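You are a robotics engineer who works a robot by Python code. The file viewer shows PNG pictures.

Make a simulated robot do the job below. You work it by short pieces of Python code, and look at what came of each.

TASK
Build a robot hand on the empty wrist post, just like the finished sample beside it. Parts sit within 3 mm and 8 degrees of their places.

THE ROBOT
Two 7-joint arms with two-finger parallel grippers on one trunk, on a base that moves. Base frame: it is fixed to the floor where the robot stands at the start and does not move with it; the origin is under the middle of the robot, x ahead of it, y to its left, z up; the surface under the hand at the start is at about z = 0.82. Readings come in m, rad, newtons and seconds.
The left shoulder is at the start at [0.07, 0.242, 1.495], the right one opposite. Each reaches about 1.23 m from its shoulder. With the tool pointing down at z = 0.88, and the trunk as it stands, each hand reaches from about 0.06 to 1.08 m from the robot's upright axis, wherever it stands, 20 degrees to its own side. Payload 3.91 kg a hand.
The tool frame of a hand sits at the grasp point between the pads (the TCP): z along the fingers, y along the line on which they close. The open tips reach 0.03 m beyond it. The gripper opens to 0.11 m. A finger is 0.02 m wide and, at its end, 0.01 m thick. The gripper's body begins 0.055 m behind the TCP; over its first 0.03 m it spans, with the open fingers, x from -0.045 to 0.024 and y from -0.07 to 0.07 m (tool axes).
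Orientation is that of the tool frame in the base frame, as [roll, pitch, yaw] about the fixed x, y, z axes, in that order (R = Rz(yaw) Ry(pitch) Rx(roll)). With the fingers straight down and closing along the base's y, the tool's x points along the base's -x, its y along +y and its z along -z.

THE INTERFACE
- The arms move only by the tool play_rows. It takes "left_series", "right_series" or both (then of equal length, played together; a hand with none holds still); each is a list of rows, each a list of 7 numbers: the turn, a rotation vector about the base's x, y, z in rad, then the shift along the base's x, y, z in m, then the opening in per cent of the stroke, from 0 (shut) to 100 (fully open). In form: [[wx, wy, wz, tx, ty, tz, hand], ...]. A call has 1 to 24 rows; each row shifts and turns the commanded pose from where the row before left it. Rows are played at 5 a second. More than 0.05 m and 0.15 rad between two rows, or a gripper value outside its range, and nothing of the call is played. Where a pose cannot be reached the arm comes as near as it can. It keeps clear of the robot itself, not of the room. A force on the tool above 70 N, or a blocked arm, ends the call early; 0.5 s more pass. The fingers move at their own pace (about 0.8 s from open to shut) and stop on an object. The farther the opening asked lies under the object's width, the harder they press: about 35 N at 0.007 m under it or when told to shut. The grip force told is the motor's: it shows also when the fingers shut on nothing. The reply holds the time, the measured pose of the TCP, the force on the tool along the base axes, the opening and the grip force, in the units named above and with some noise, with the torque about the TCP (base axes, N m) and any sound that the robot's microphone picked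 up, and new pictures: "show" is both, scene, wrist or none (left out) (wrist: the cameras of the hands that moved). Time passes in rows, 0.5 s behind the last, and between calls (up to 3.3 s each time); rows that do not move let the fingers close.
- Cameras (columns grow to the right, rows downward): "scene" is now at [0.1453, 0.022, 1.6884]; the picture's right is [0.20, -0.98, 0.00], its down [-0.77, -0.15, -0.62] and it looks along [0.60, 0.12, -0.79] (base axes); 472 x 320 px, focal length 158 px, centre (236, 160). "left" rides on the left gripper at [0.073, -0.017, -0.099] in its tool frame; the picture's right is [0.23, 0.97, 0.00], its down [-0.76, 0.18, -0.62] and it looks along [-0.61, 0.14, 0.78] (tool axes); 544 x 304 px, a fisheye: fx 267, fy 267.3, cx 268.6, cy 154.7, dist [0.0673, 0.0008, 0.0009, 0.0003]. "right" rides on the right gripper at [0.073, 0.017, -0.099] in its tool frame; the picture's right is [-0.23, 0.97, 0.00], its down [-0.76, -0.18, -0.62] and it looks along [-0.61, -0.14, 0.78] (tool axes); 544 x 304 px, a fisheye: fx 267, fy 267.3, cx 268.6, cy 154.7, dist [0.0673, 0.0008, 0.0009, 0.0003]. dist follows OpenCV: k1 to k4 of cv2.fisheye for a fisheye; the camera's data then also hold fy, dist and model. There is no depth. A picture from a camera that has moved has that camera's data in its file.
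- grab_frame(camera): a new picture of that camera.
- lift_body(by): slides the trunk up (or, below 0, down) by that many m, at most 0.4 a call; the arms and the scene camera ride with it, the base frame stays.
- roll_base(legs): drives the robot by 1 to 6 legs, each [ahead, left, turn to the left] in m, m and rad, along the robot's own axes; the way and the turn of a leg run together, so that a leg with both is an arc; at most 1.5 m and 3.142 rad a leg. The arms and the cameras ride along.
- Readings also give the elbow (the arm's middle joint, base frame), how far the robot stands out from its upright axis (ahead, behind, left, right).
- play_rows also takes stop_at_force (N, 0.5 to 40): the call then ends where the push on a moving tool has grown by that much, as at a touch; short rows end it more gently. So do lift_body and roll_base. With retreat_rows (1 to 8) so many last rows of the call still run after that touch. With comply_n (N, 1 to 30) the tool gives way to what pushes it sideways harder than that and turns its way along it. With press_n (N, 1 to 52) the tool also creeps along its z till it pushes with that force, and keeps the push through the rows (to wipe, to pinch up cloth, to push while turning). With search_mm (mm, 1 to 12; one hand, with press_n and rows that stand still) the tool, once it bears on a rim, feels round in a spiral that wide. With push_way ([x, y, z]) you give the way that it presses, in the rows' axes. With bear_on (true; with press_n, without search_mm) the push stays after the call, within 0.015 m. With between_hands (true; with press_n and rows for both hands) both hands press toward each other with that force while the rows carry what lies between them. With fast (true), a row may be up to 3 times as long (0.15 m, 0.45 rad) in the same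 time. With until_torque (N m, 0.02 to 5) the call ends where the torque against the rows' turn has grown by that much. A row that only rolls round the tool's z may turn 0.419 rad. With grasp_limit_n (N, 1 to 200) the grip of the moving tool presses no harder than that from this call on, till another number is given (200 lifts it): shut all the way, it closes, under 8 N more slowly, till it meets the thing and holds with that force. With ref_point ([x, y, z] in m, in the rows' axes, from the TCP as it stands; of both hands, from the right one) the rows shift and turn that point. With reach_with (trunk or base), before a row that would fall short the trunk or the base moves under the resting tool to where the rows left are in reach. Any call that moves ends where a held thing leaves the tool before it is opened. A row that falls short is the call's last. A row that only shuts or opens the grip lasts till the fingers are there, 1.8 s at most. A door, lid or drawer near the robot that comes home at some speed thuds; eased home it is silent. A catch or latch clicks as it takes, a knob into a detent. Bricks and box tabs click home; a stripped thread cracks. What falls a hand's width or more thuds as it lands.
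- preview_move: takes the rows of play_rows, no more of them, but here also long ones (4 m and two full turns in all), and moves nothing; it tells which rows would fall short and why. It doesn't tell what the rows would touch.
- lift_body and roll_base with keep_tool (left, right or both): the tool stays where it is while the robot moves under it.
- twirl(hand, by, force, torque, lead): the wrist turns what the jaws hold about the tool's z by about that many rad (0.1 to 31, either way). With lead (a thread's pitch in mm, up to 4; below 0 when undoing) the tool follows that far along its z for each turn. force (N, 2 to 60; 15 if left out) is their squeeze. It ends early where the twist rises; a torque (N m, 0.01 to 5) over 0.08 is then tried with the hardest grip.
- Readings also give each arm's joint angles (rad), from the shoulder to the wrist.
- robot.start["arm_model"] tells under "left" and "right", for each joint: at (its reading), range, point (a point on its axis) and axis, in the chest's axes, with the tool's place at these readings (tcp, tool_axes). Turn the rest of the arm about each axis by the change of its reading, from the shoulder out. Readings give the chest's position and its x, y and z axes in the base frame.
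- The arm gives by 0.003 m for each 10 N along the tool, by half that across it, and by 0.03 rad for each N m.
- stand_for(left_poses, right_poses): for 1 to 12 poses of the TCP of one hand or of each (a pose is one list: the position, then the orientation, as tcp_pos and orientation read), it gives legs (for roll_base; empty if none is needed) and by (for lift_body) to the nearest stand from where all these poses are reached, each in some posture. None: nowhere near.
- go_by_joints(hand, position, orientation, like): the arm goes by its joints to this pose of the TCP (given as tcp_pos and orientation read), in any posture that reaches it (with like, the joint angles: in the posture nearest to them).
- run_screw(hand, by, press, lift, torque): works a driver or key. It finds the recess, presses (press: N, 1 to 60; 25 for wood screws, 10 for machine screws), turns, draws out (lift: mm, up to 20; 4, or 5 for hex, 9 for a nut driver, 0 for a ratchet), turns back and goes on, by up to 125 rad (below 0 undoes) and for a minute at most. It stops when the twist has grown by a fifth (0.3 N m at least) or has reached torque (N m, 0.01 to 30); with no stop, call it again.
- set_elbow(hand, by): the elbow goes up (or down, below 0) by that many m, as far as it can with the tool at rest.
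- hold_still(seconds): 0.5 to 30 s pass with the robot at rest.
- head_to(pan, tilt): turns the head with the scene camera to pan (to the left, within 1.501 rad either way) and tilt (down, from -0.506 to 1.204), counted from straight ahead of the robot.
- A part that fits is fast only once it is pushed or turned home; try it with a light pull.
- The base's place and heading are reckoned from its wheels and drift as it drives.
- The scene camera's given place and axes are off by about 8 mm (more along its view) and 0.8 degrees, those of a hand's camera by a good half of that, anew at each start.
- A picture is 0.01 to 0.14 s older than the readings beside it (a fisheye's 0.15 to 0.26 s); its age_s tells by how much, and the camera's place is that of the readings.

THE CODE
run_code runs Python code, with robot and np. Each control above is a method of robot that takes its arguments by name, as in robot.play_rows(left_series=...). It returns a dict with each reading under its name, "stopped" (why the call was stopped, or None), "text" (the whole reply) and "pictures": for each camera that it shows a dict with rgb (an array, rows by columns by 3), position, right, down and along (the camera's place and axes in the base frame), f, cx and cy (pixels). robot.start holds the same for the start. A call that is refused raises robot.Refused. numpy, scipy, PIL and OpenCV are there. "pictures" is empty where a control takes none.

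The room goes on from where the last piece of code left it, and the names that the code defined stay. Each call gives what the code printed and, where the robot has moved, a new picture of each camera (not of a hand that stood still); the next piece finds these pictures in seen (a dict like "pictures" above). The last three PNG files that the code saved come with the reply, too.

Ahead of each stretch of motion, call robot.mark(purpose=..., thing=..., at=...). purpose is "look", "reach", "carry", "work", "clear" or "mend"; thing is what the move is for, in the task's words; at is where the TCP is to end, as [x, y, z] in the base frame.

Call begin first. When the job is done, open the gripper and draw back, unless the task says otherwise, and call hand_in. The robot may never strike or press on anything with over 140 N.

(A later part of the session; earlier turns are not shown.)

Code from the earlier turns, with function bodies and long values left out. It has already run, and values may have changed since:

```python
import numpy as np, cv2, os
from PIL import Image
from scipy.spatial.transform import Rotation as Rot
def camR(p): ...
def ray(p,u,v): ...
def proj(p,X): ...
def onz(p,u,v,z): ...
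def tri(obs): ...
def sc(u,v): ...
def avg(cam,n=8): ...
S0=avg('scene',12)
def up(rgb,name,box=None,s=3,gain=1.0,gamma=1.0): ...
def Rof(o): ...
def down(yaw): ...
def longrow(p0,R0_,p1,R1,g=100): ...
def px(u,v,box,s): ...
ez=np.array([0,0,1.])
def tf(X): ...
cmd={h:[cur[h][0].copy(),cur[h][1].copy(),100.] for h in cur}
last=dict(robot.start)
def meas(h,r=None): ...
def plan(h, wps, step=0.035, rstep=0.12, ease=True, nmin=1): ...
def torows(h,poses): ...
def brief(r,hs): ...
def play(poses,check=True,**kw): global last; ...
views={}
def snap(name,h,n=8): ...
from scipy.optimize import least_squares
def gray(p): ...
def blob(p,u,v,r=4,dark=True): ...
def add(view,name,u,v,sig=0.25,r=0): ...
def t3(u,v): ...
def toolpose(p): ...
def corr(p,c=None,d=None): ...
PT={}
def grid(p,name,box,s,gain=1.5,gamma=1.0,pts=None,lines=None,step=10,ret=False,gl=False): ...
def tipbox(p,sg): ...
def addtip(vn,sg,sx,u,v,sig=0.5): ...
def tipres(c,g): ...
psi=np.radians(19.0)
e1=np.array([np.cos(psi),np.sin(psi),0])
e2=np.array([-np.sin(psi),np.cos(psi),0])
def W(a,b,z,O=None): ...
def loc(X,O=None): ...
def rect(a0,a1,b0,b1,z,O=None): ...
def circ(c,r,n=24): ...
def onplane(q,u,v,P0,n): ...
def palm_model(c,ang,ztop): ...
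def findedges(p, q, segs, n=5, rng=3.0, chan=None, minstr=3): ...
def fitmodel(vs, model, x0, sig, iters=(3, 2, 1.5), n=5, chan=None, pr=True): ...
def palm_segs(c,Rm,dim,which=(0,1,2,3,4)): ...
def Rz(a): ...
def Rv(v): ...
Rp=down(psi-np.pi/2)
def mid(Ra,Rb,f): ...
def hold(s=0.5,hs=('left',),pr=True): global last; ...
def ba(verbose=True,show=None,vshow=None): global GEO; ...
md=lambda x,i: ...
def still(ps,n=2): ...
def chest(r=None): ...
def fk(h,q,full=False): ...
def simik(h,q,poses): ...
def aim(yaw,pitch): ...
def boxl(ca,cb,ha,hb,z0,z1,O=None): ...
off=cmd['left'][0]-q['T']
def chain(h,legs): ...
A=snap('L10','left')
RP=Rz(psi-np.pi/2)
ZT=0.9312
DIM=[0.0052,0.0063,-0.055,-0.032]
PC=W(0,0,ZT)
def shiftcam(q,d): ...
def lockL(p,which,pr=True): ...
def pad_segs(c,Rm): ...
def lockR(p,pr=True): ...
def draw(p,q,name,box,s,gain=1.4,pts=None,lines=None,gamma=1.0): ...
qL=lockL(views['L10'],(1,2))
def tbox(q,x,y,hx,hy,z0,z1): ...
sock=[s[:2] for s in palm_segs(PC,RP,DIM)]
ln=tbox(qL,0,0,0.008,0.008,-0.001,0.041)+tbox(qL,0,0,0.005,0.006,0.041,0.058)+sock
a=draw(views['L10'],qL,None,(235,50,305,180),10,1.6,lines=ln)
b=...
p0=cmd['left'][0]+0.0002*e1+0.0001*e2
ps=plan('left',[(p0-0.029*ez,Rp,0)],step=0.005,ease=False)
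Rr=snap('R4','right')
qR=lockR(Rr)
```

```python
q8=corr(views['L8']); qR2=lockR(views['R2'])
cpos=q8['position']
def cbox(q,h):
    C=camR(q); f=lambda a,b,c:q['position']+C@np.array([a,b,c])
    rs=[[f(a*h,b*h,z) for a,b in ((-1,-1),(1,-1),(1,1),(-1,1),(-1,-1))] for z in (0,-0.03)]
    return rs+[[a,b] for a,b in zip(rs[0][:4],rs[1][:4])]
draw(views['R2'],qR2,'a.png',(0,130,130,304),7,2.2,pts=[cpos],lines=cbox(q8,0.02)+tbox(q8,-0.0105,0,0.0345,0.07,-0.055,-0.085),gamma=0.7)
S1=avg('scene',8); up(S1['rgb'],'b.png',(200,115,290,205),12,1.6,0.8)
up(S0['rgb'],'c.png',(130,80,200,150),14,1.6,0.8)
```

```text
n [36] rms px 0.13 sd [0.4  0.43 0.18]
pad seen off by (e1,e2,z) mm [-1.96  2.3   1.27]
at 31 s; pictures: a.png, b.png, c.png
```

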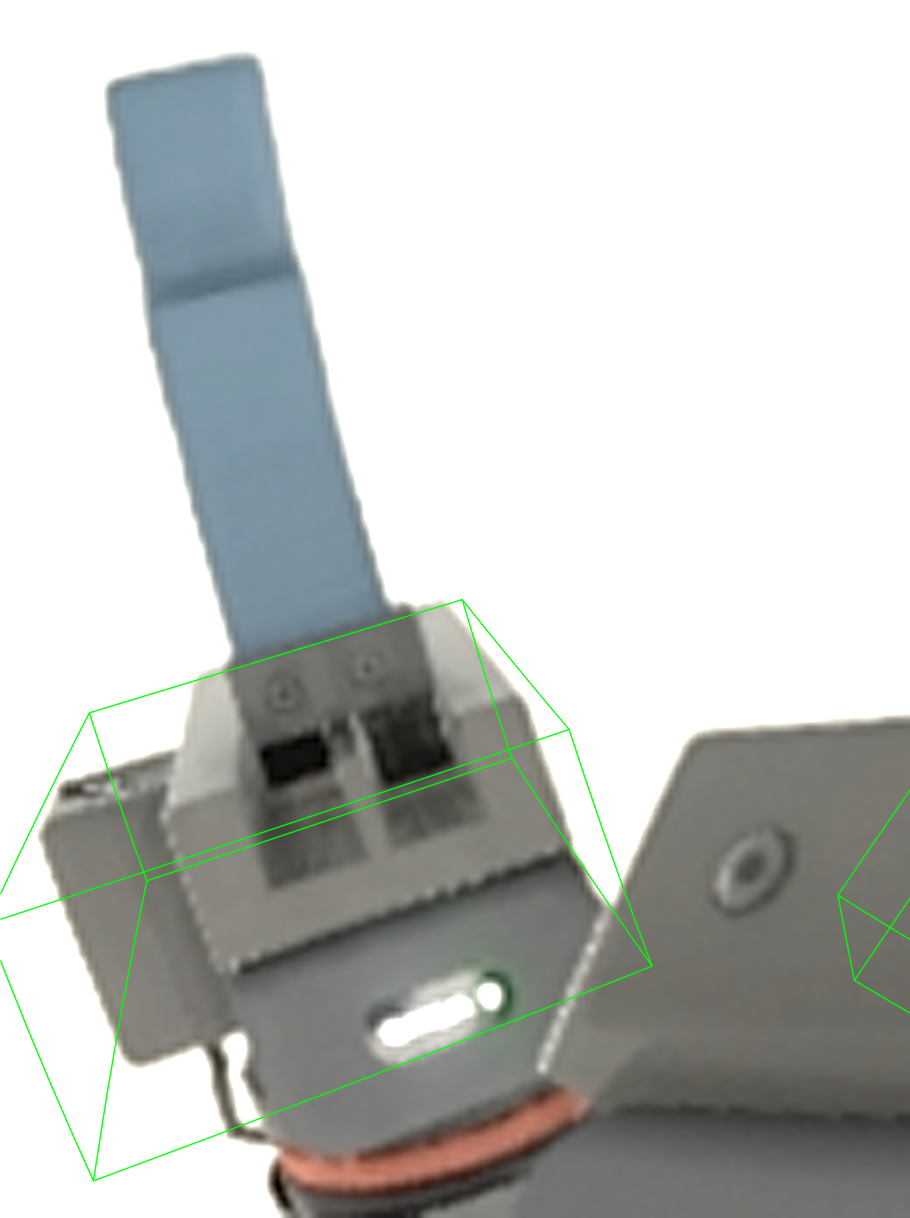

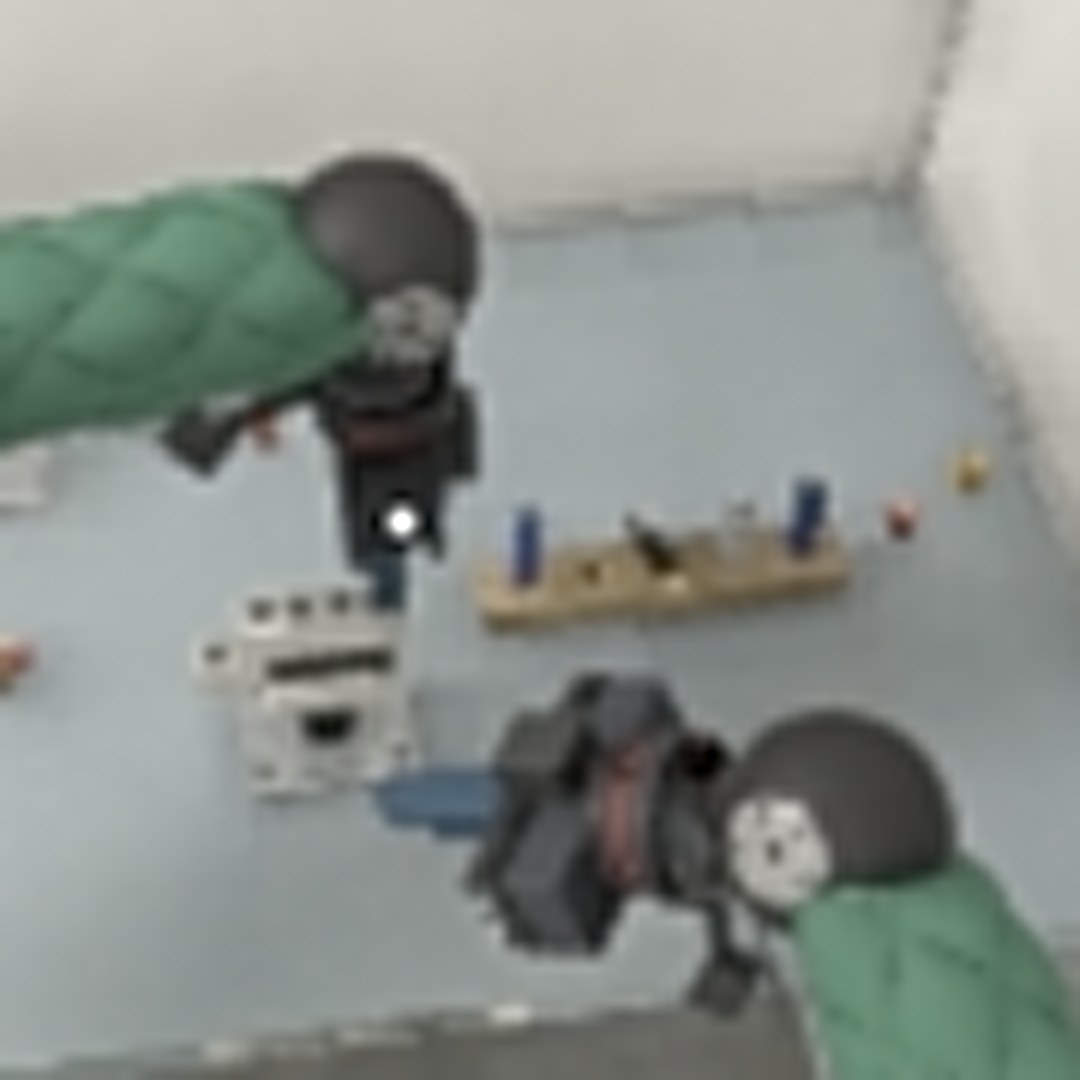

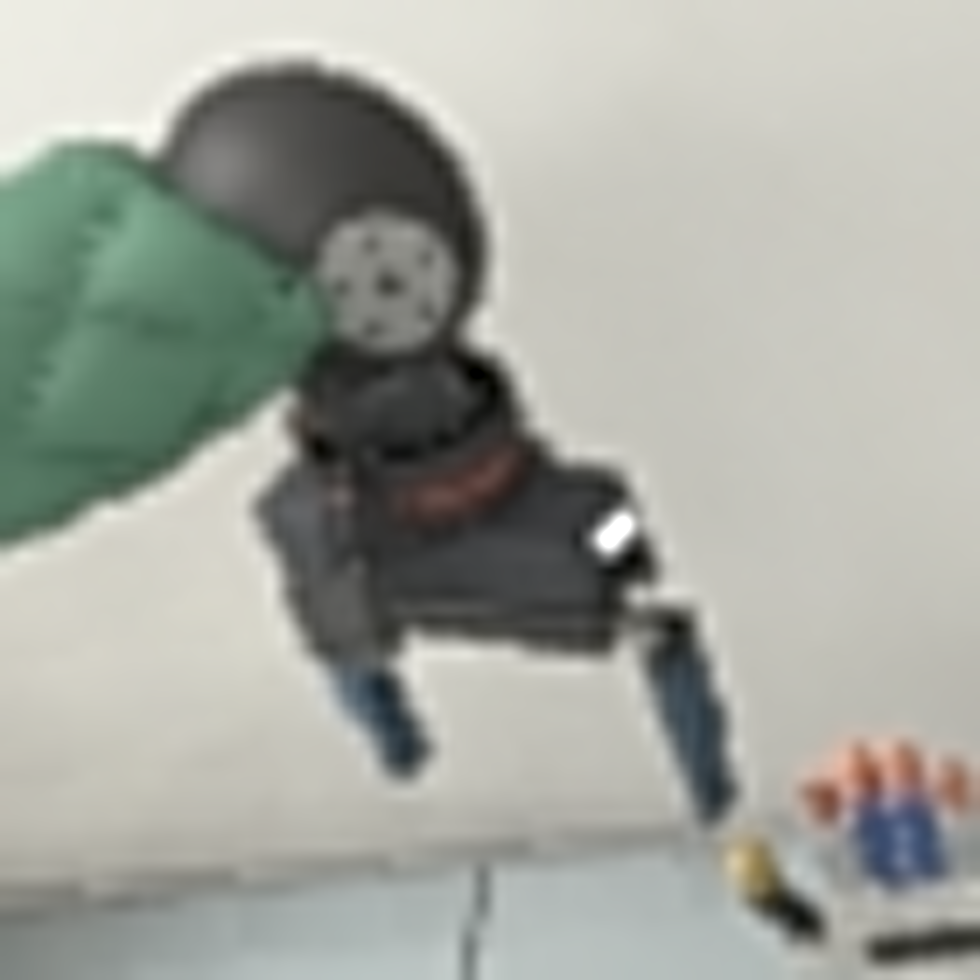

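```python
def release(g=30,unload=0.003):
    p=cmd['left'][0]+unload*ez; return [(p,cmd['left'][1],g)]
def L3_(x): return [float(v) for v in x]
def pick_rack(name,b,z=0.882,exitdz=0.02,exit_b=-0.065,g=30):
    robot.mark(purpose='clear',thing='finger in the palm',at=L3_(cmd['left'][0]+exitdz*ez))
    r=play({'left':release(g)})
    l=loc(cmd['left'][0]-off); tg=W(0.0697,b,z)+off+np.array([0.0004,0,0.0005])
    robot.mark(purpose='reach',thing=name,at=L3_(tg-off))
    ps=chain('left',[([(W(l[0],exit_b,l[2]+exitdz)+off,Rp,g),(tg+0.085*ez+0.012*e2-0.012*e1,Rp,g),(tg+0.05*ez,Rp,g)],dict(step=0.035)),([(tg,Rp,28)],dict(step=0.02,ease=False))])
    ps+=[(tg,Rp,28),(tg,Rp,0)]
    return play({'left':ps})
r=pick_rack('blue finger',-0.1204)
A=snap('L11','left'); print(loc(toolpose(A)[0]))
grid(A,'a.png',(170,0,390,230),4,1.4)
```

```text
t 31.6 stopped: None
left pos [0.6978 0.1442 0.9728] err mm [-2.3 -3.1  1.6] rot err deg [-0.03  0.09 -0.02] F [0.6, 1.2, 0.7] M [-0.01, -0.03, 0.0] gap 0.0327 gf 0.2 elbow [0.5664 0.3939 1.2075] q [0.848, 0.682, -1.251, 1.798, 0.998, -1.527, -0.204]
  > left joints allow a turn about the tool's z of: [2.967, -4.014]
t 34.3 stopped: None
left pos [0.7937 0.082  0.8819] err mm [-2.  -2.3  1.2] rot err deg [ 0.16 -0.28 -0.08] F [1.0, -0.1, 1.4] M [0.02, 0.01, -0.03] gap 0.0152 gf 34.9 elbow [0.5806 0.2744 1.1752] q [0.864, 0.454, -1.285, 1.403, 0.949, -1.41, -0.333]
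  > left joints allow a turn about the tool's z of: [2.793, -3.84]
[ 0.0697 -0.1208  0.8822]
at 34 s; pictures: scene, left, a.png
```

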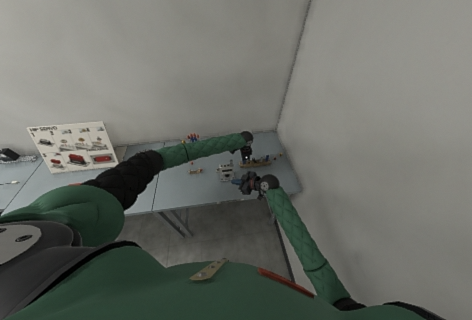

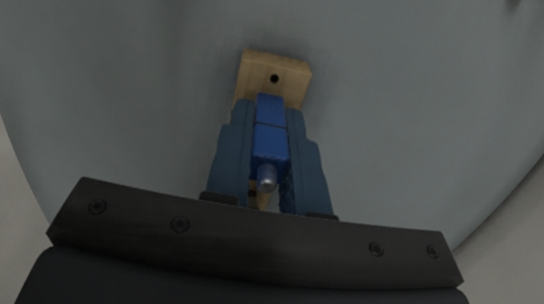

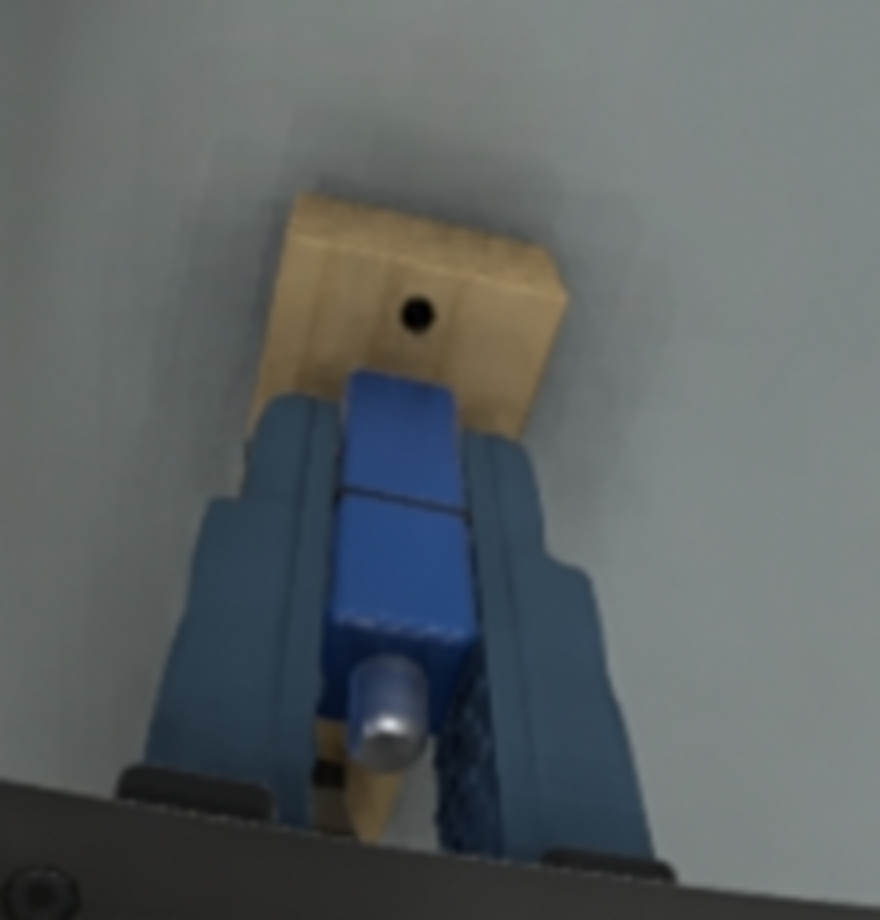

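```python
offP=np.array([0.0016,0.0009,-0.0018])+0.0002*e1+0.0001*e2
def carry_to(name,b,zh=0.997,ztop=1.055,zseat=0.9725):
    robot.mark(purpose='carry',thing=name,at=L3_(W(0,b,zseat)))
    p0=cmd['left'][0].copy(); l=loc(p0-off)
    wps=[(p0+0.075*ez,Rp,0),(W(0.05,min(-0.075,(l[1]+b)/2),ztop-0.012)+offP,Rp,0),(W(0.012,b-0.008,ztop)+offP,Rp,0),(W(0,b+0.002,ztop-0.012)+offP,Rp,0),(W(0,b,zh)+offP,Rp,0)]
    ps=chain('left',[([(p0+0.024*ez,Rp,0)],dict(step=0.012,ease=False)),(wps,dict(step=0.035))])
    return play({'left':still(ps)})
r=carry_to('blue finger',-0.01)
A=snap('L12','left'); Rr=snap('R5','right')
qL=lockL(A,(0,1)); qR=lockR(Rr); print('TCP',loc(qL['T']))
ln=tbox(qL,0,0,0.0078,0.0078,-0.015,0.0417)+tbox(qL,0,0,0.005,0.006,0.0417,0.059)+sock
a=draw(A,qL,None,(235,20,315,190),8,1.6,lines=ln); b=draw(Rr,qR,None,(115,40,215,210),8,1.15,lines=ln)
Image.fromarray(np.hstack([a,b])).save('a.png')
```

```text
t 37.7 stopped: None
left pos [0.6923 0.165  0.9968] err mm [-1.3 -1.1  1.6] rot err deg [ 0.06 -0.   -0.02] F [-0.3, -0.6, -0.4] M [0.04, -0.01, 0.0] gap 0.0152 gf 34.7 elbow [0.563  0.4136 1.2232] q [0.853, 0.724, -1.232, 1.843, 1.021, -1.548, -0.206]
  > left joints allow a turn about the tool's z of: [2.967, -3.665]
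n [40] rms px 0.13 sd [0.12 0.11 0.46 2.01 2.   4.12]
palm seen off by (e1,e2,z) mm [ 1.01 -0.82 -0.03] rot deg [ 0.01  0.   -0.25]
n [36] rms px 0.16 sd [0.38 0.42 0.18]
pad seen off by (e1,e2,z) mm [-1.19  2.27  0.78]
TCP [-0.0002 -0.0098  0.9976]
at 38 s; pictures: scene, left, a.png
```

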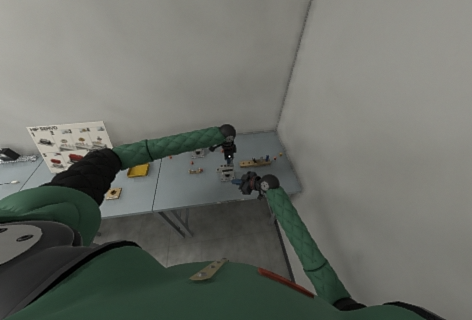

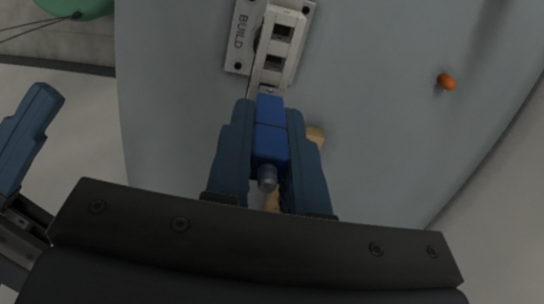

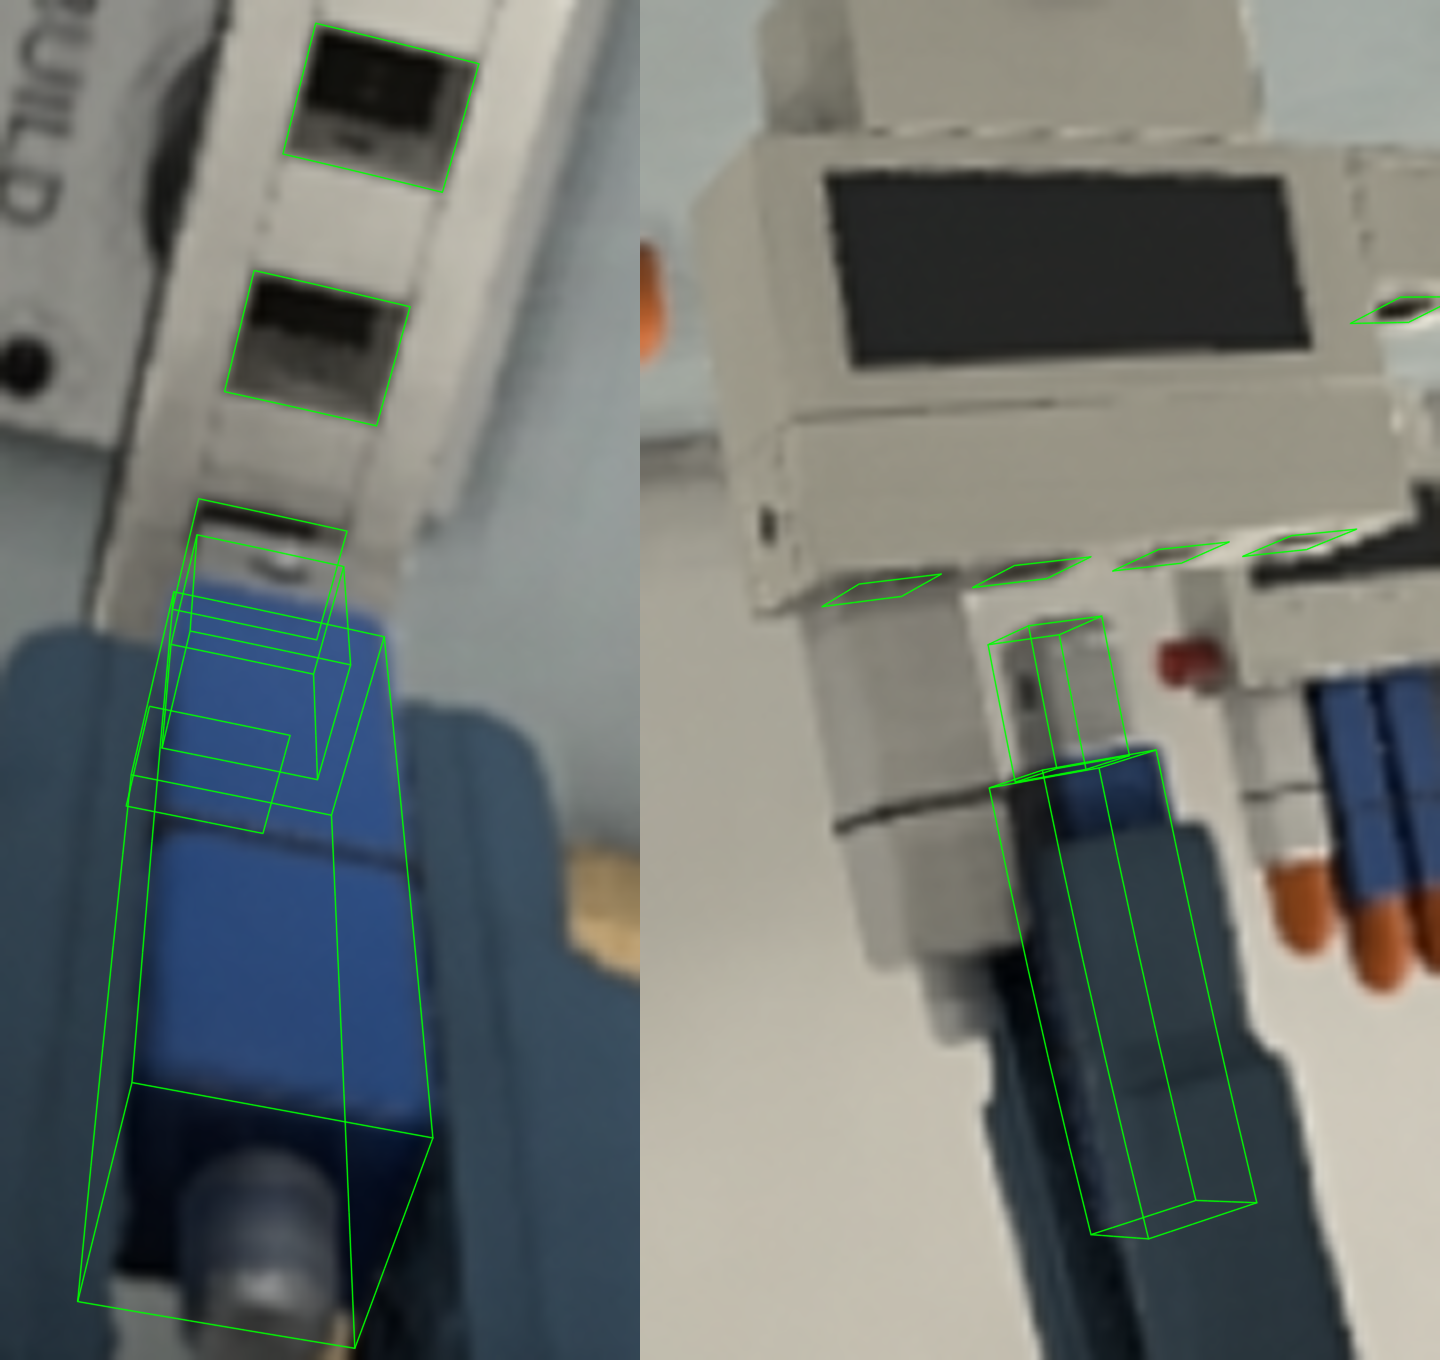

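```python
def lower(da,db,dz,f=8,step=0.005,g=0):
    p0=cmd['left'][0]+da*e1+db*e2; R=cmd['left'][1]
    ps=plan('left',[(p0-0.002*ez,R,g)],step=0.005,ease=False)
    sv=cmd['left']; cmd['left']=list(ps[-1]); ps+=plan('left',[(p0-dz*ez,R,g)],step=step,ease=False); cmd['left']=sv
    r=play({'left':ps},stop_at_force=f); print(loc(meas('left')[0])); return r
r=lower(0.0002,-0.0008,0.0275)
Rr=snap('R6','right'); qR=lockR(Rr); draw(Rr,qR,'a.png',(100,50,240,180),7,1.15)
```

```text
t 39.8 stopped: stopped in row 7 (left hand): the force on the tool changed by as much as was asked; the commanded pose now lies on the row's line, as far along as the tool got
left pos [0.6929 0.1625 0.9745] err mm [-1.1 -2.9  6.8] rot err deg [ 0.02  0.1  -0.02] F [1.0, 0.3, -0.4] M [-0.01, -0.01, -0.04] gap 0.0152 gf 34.4 elbow [0.5616 0.41   1.2134] q [0.834, 0.712, -1.241, 1.815, 0.998, -1.522, -0.216]
  > left joints allow a turn about the tool's z of: [2.967, -3.84]
  > stopped in row 7 (left hand): the force on the tool changed by as much as was asked; the commanded pose now lies on the row's line, as far along as the tool got
[ 0.0002 -0.0128  0.9745]
n [36] rms px 0.24 sd [0.41 0.44 0.21]
pad seen off by (e1,e2,z) mm [0.15 1.94 2.05]
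at 40 s; pictures: scene, left, a.png
```

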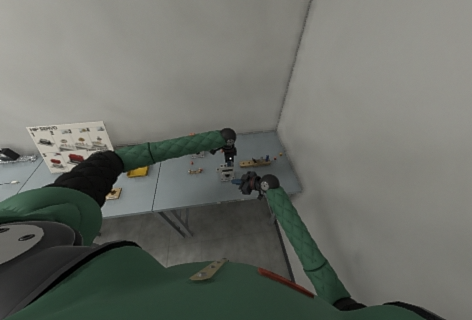

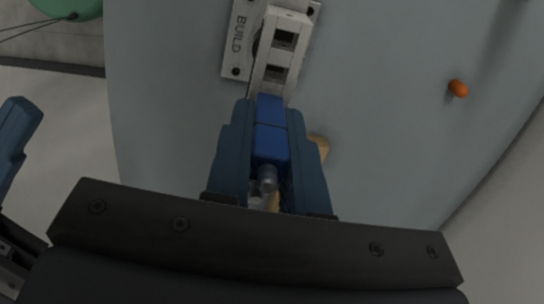

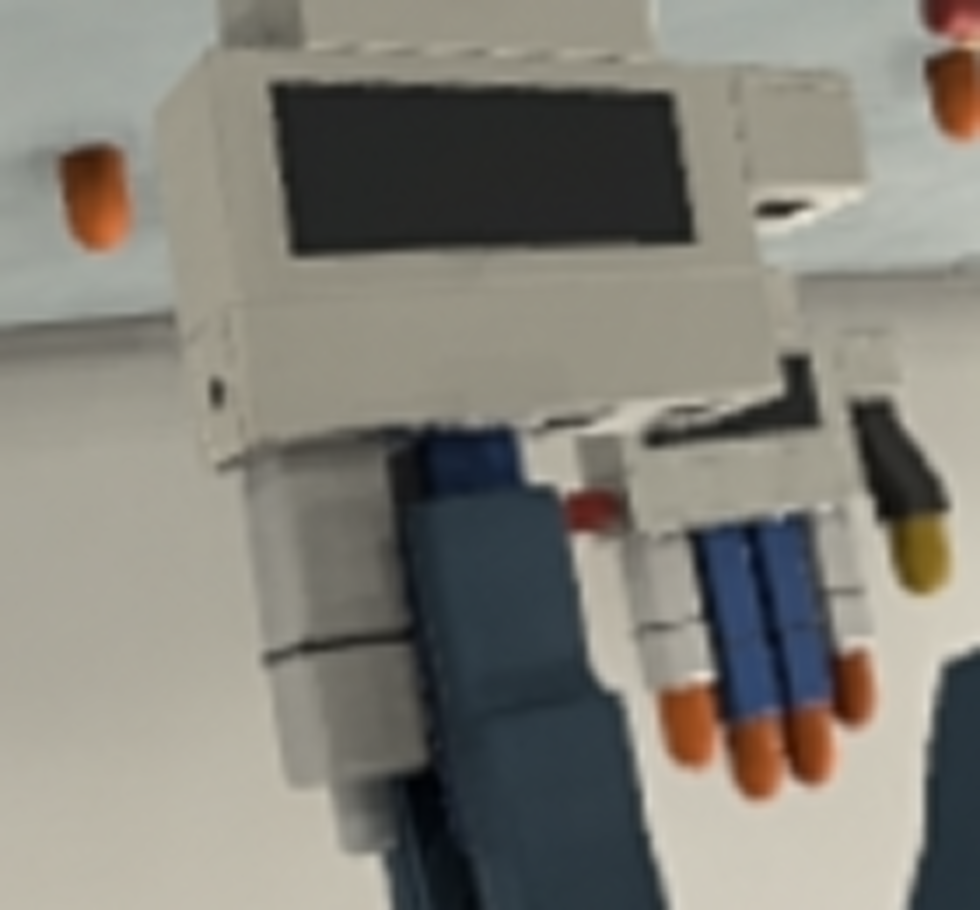

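```python
A=snap('L13','left'); qL=lockL(A,(0,1)); print('TCP',loc(qL['T']),'cam-derived',loc(toolpose(A)[0]))
ln=tbox(qL,0.0007,0,0.0078,0.0078,-0.015,0.0417)+[rect(-.0078,.0078,-.0178,-.0022,ZT)]
a=draw(A,qL,None,(240,50,305,130),12,1.6); b=draw(Rr,qR,None,(125,85,190,165),12,1.15,lines=[rect(-.0078,.0078,-.0178,-.0022,ZT)]); c=draw(Rr,qR,None,(125,85,190,165),12,1.15)
Image.fromarray(np.hstack([a,c])).save('a.png')
def rawdiff(a,b,box): 
    x=views[a]['rgb'][box[1]:box[3],box[0]:box[2]].mean(2).astype(np.float32); y=views[b]['rgb'][box[1]:box[3],box[0]:box[2]].mean(2).astype(np.float32)
    return cv2.phaseCorrelate(x,y)
print(rawdiff('L12','L13',(255,110,290,190)))
```

```text
n [29] rms px 0.62 sd [0.19 0.26 0.65 2.24 2.   5.06]
palm seen off by (e1,e2,z) mm [1.49 0.02 0.26] rot deg [ 0.05 -0.   -0.15]
TCP [-0.     -0.0136  0.9748] cam-derived [ 0.0015 -0.0136  0.9751]
((-0.2378552196664856, -0.08288344730421215), 0.7731077518728044)
at 40 s; pictures: a.png
```

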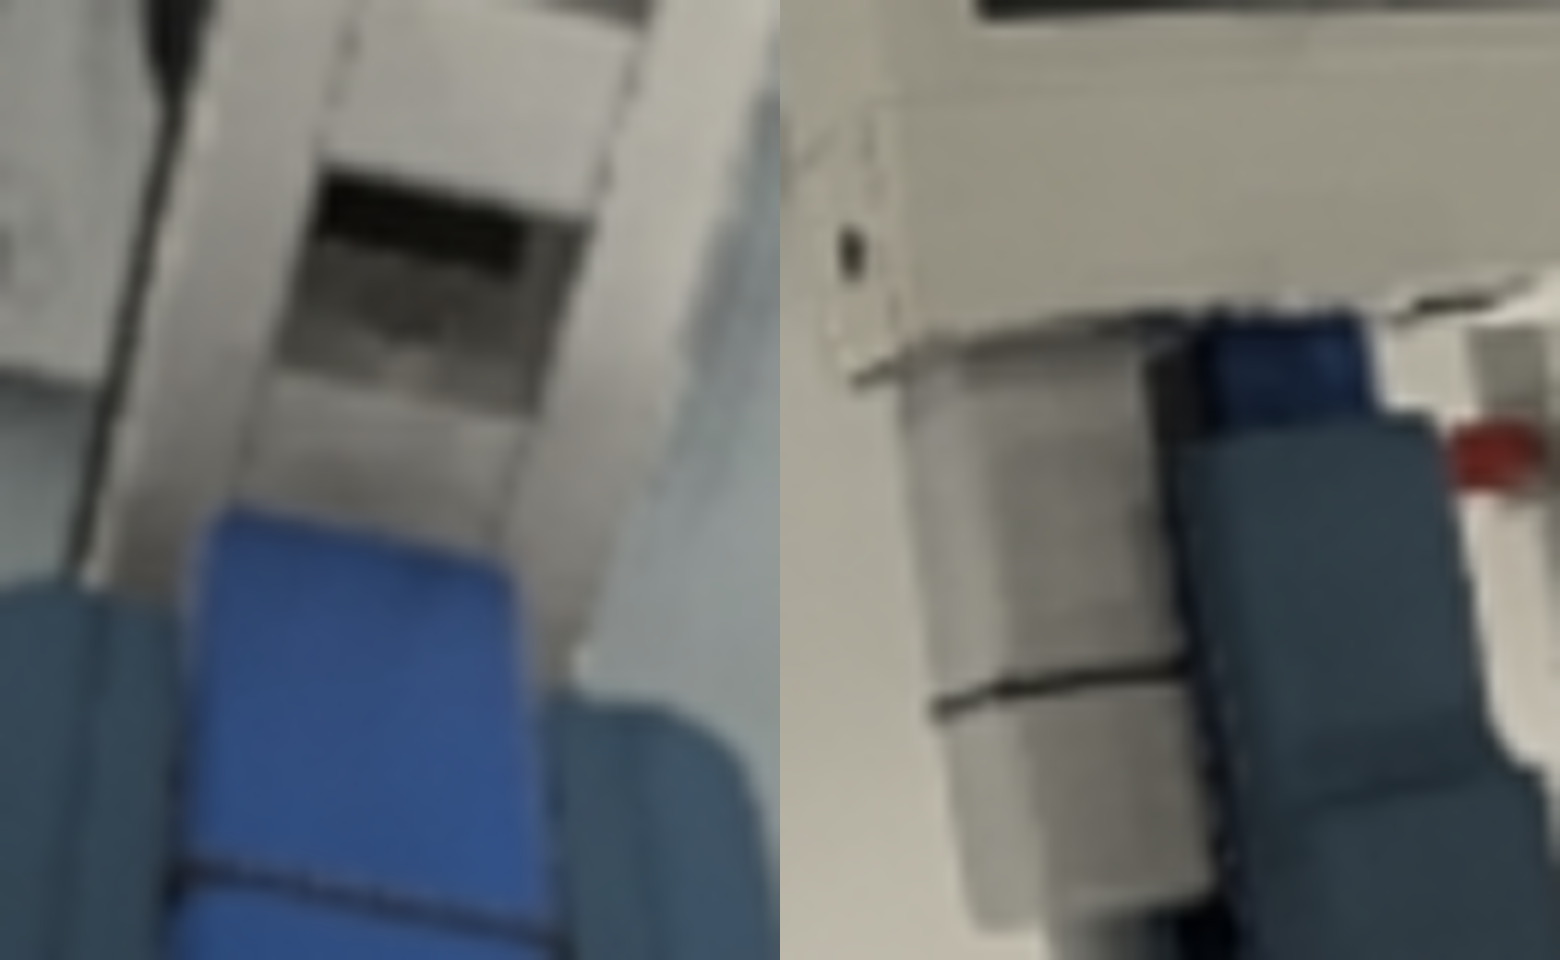

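```python
def padfit(p,pr=True):
    p.pop('d',None); q=shiftcam(corr(p),np.zeros(3))
    # camera held by the plate's screws
    obs=[blob(p,199.2,7.5,5),blob(p,117.3,23.3,5)]
    return q,obs
for k in ('R3','R4','R5','R6'):
    p=views[k]; q,obs=padfit(p)
    def f(d): return np.concatenate([(proj(shiftcam(q,d),[PT['b2'],PT['b3']])-obs).ravel()/0.1,(d-np.array([0.0018,-0.0018,-0.0008]))/0.0005])
    d=least_squares(f,np.zeros(3),x_scale=.001).x; q=shiftcam(q,d)
    piv=W(0,0,0.858)
    md=lambda x,i: pad_segs(piv+Rv(x[0]*e1)@(PC-piv)+x[1]*e2+x[2]*ez,Rv(x[0]*e1)@RP)
    x=fitmodel([(p,q)],md,[0,0,0],np.array([.03,.003,.003]),iters=(4,2,1.5),n=9,pr=False)
    print(k,np.round(obs,2).ravel(),'tilt deg',np.degrees(x[0]),'shift',x[1:]*1000)
ims=[grid(views[k],None,(105,15,230,125),6,1.15) for k in ('R5','R6')]
Image.fromarray(np.hstack(ims)).save('a.png')
```

```text
R3 [199.08   7.3  117.35  23.19] tilt deg -0.038329377869939445 shift [-0.1429  0.9404]
R4 [199.06   7.36 117.34  23.22] tilt deg 0.13180841285912825 shift [0.0465 1.0093]
R5 [198.53   7.28 116.9   23.1 ] tilt deg -0.08530045750358317 shift [-0.0049  0.9634]
R6 [199.34   7.62 117.52  23.59] tilt deg 1.224458944138973 shift [0.3449 1.1115]
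at 40 s; pictures: a.png
```

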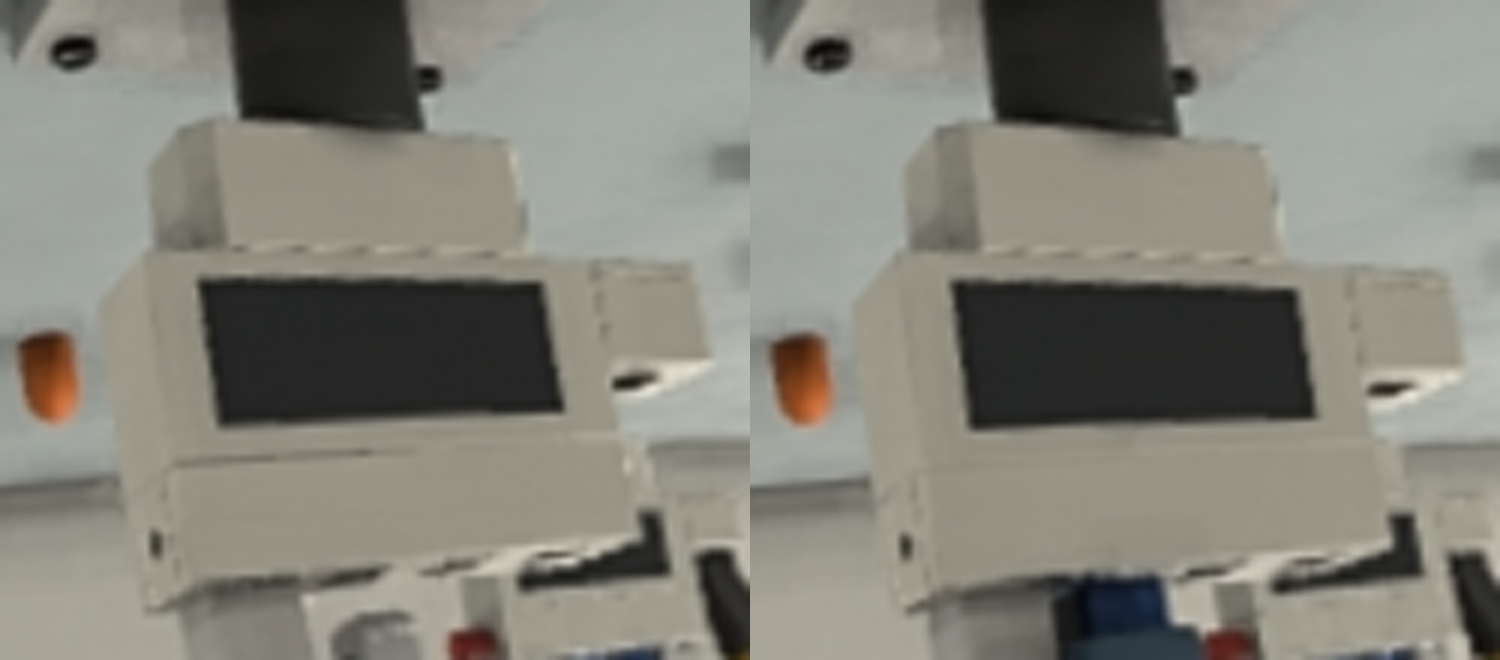

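```python
p0=cmd['left'][0]; R=cmd['left'][1]
r=play({'left':[(p0+0.002*e2-0.002*ez,R,0),(p0+0.002*e2-0.0045*ez,R,0),(p0+0.002*e2-0.0045*ez,R,0)]})
A=snap('L14','left'); qL=lockL(A,(0,1)); print('TCP',loc(qL['T']),'cam-derived',loc(toolpose(A)[0]))
def tilt(p):
    q,obs=padfit(p)
    def f(d): return np.concatenate([(proj(shiftcam(q,d),[PT['b2'],PT['b3']])-obs).ravel()/0.1,(d-np.array([0.0018,-0.0018,-0.0008]))/0.0005])
    d=least_squares(f,np.zeros(3),x_scale=.001).x; q=shiftcam(q,d); piv=W(0,0,0.858)
    md=lambda x,i: pad_segs(piv+Rv(x[0]*e1)@(PC-piv)+x[1]*e2+x[2]*ez,Rv(x[0]*e1)@RP)
    x=fitmodel([(p,q)],md,[0,0,0],np.array([.03,.003,.003]),iters=(4,2,1.5),n=9,pr=False)
    print('palm tilt deg',round(np.degrees(x[0]),2),'shift e2,z',np.round(x[1:]*1000-[0,0.95],2)); return q
Rr=snap('R7','right'); tilt(Rr); grid(Rr,'a.png',(100,50,240,180),7,1.15); print(np.degrees(Rot.from_matrix(qL['RT']@Rp.T).as_rotvec()))
```

```text
t 40.5 stopped: None
left pos [0.6928 0.1641 0.9746] err mm [ 0.6 -0.3  4.6] rot err deg [-0.34 -0.25 -0.06] F [-0.1, -3.1, 7.2] M [-0.15, 0.05, -0.01] gap 0.0152 gf 35.5 elbow [0.5616 0.4132 1.2121] q [0.831, 0.717, -1.237, 1.815, 1.0, -1.513, -0.222]
  > left joints allow a turn about the tool's z of: [2.967, -4.014]
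n [40] rms px 0.17 sd [0.12 0.11 0.41 2.03 2.   3.73]
palm seen off by (e1,e2,z) mm [ 1.11 -0.07  0.3 ] rot deg [ 0.02  0.   -0.04]
TCP [ 0.0001 -0.0113  0.9737] cam-derived [ 0.0012 -0.0113  0.974 ]
palm tilt deg -0.08 shift e2,z [0.3  0.04]
[-0.412  -0.0261  0.0038]
at 41 s; pictures: scene, a.png
```

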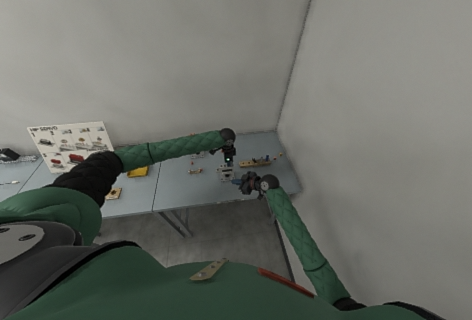

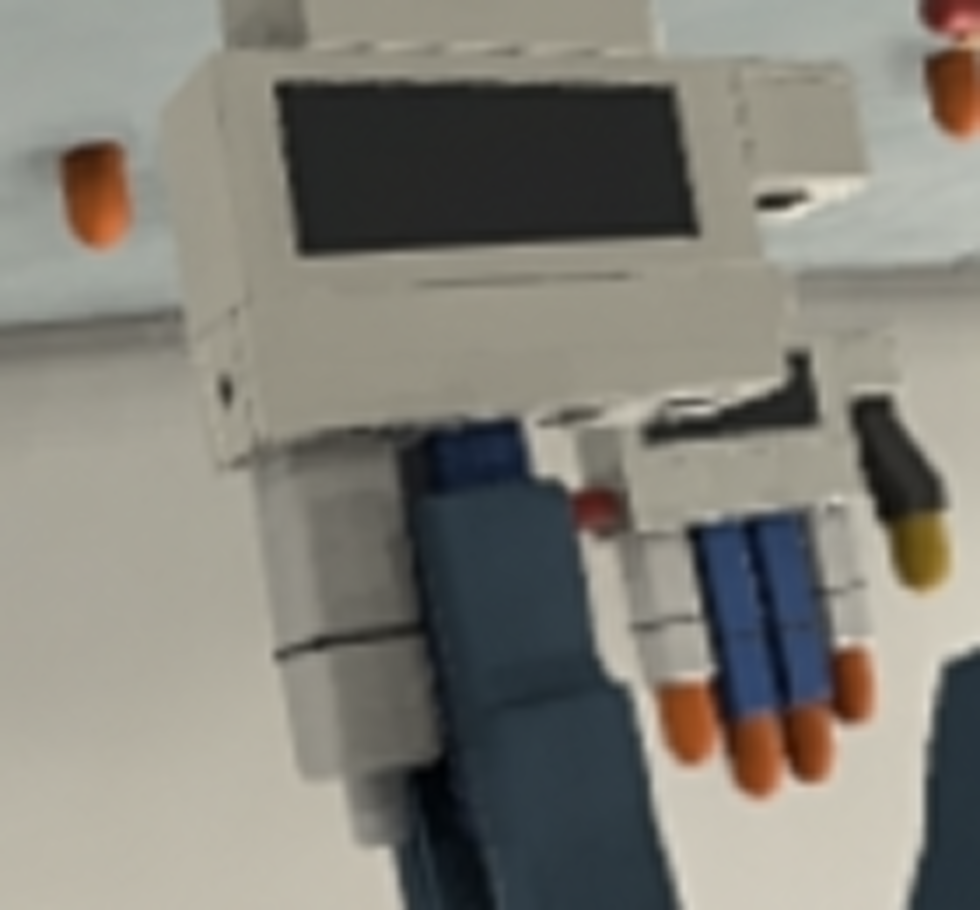

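```python
def play(poses,check=True,**kw):
    global last
    hs=list(poses); n=max(len(v) for v in poses.values())
    poses={h:list(v)+[v[-1]]*(n-len(v)) for h,v in poses.items()}
    for i in range(0,n,24):
        ser={h+'_series':torows(h,poses[h][i:i+24]) for h in hs}
        if check:
            pv=robot.preview_move(**ser)
            if 'every row is in reach' not in pv['text']: print('PREVIEW',pv['text']); return None
        r=robot.play_rows(**ser,**kw); last=r
        for h in hs: cmd[h]=list(poses[h][i:i+24][-1])
        brief(r,hs)
        if r['stopped'] or 'press_n' in kw:
            for h in hs: cmd[h][0]=meas(h,r)[0]
            break
    return r
robot.mark(purpose='clear',thing='blue finger',at=L3_(W(0,-0.065,0.995)))
r=play({'left':release(30,0.004)})
off=np.array([0.0005,0.0005,-0.001])
robot.mark(purpose='reach',thing='thumb',at=L3_(W(0.0697,-0.1935,0.882)))
l=loc(cmd['left'][0])
ps=plan('left',[(W(l[0],-0.065,0.99),Rp,32),(W(0.06,-0.165,0.975)+off,Rp,34),(W(0.0697,-0.19,0.935)+off,Rp,34)])
r=play({'left':still(ps)})
A=snap('L15','left'); print(loc(toolpose(A)[0]),np.degrees(Rot.from_matrix(toolpose(A)[1]@Rp.T).as_rotvec()))
grid(A,'a.png',(200,0,360,200),7,2.2,0.8,pts=[PT[n] for n in ('fT','fG2','fB2','rk1')])
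Rr=snap('R8','right'); tilt(Rr)
grid(views['L2'],'b.png',(60,135,130,195),14,2.5,0.7)
grid(Rr,'c.png',(200,80,250,145),18,1.3,0.7)
```

```text
t 41.6 stopped: None
left pos [0.6912 0.1657 0.9735] err mm [-1.   1.3 -0.5] rot err deg [-0.05 -0.39  0.06] F [0.0, 0.1, -0.6] M [0.02, 0.04, 0.0] gap 0.0331 gf 0.1 elbow [0.5618 0.4122 1.2133] q [0.833, 0.717, -1.239, 1.819, 0.995, -1.517, -0.218]
  > left joints allow a turn about the tool's z of: [2.967, -3.84]
t 44.0 stopped: None
left pos [0.8179 0.0186 0.9335] err mm [ 1.1  0.5 -0.5] rot err deg [ 0.12 -0.36  0.03] F [0.0, -0.5, 0.3] M [-0.01, 0.04, 0.02] gap 0.0372 gf 0.2 elbow [0.5944 0.2199 1.1907] q [0.927, 0.363, -1.272, 1.372, 0.967, -1.484, -0.297]
  > left joints allow a turn about the tool's z of: [2.793, -3.84]
[ 0.0718 -0.1904  0.9335] [-0.0811 -0.2925  0.0223]
palm tilt deg 0.11 shift e2,z [ 0.41 -0.04]
at 44 s; pictures: scene, left, a.png, b.png, c.png
```

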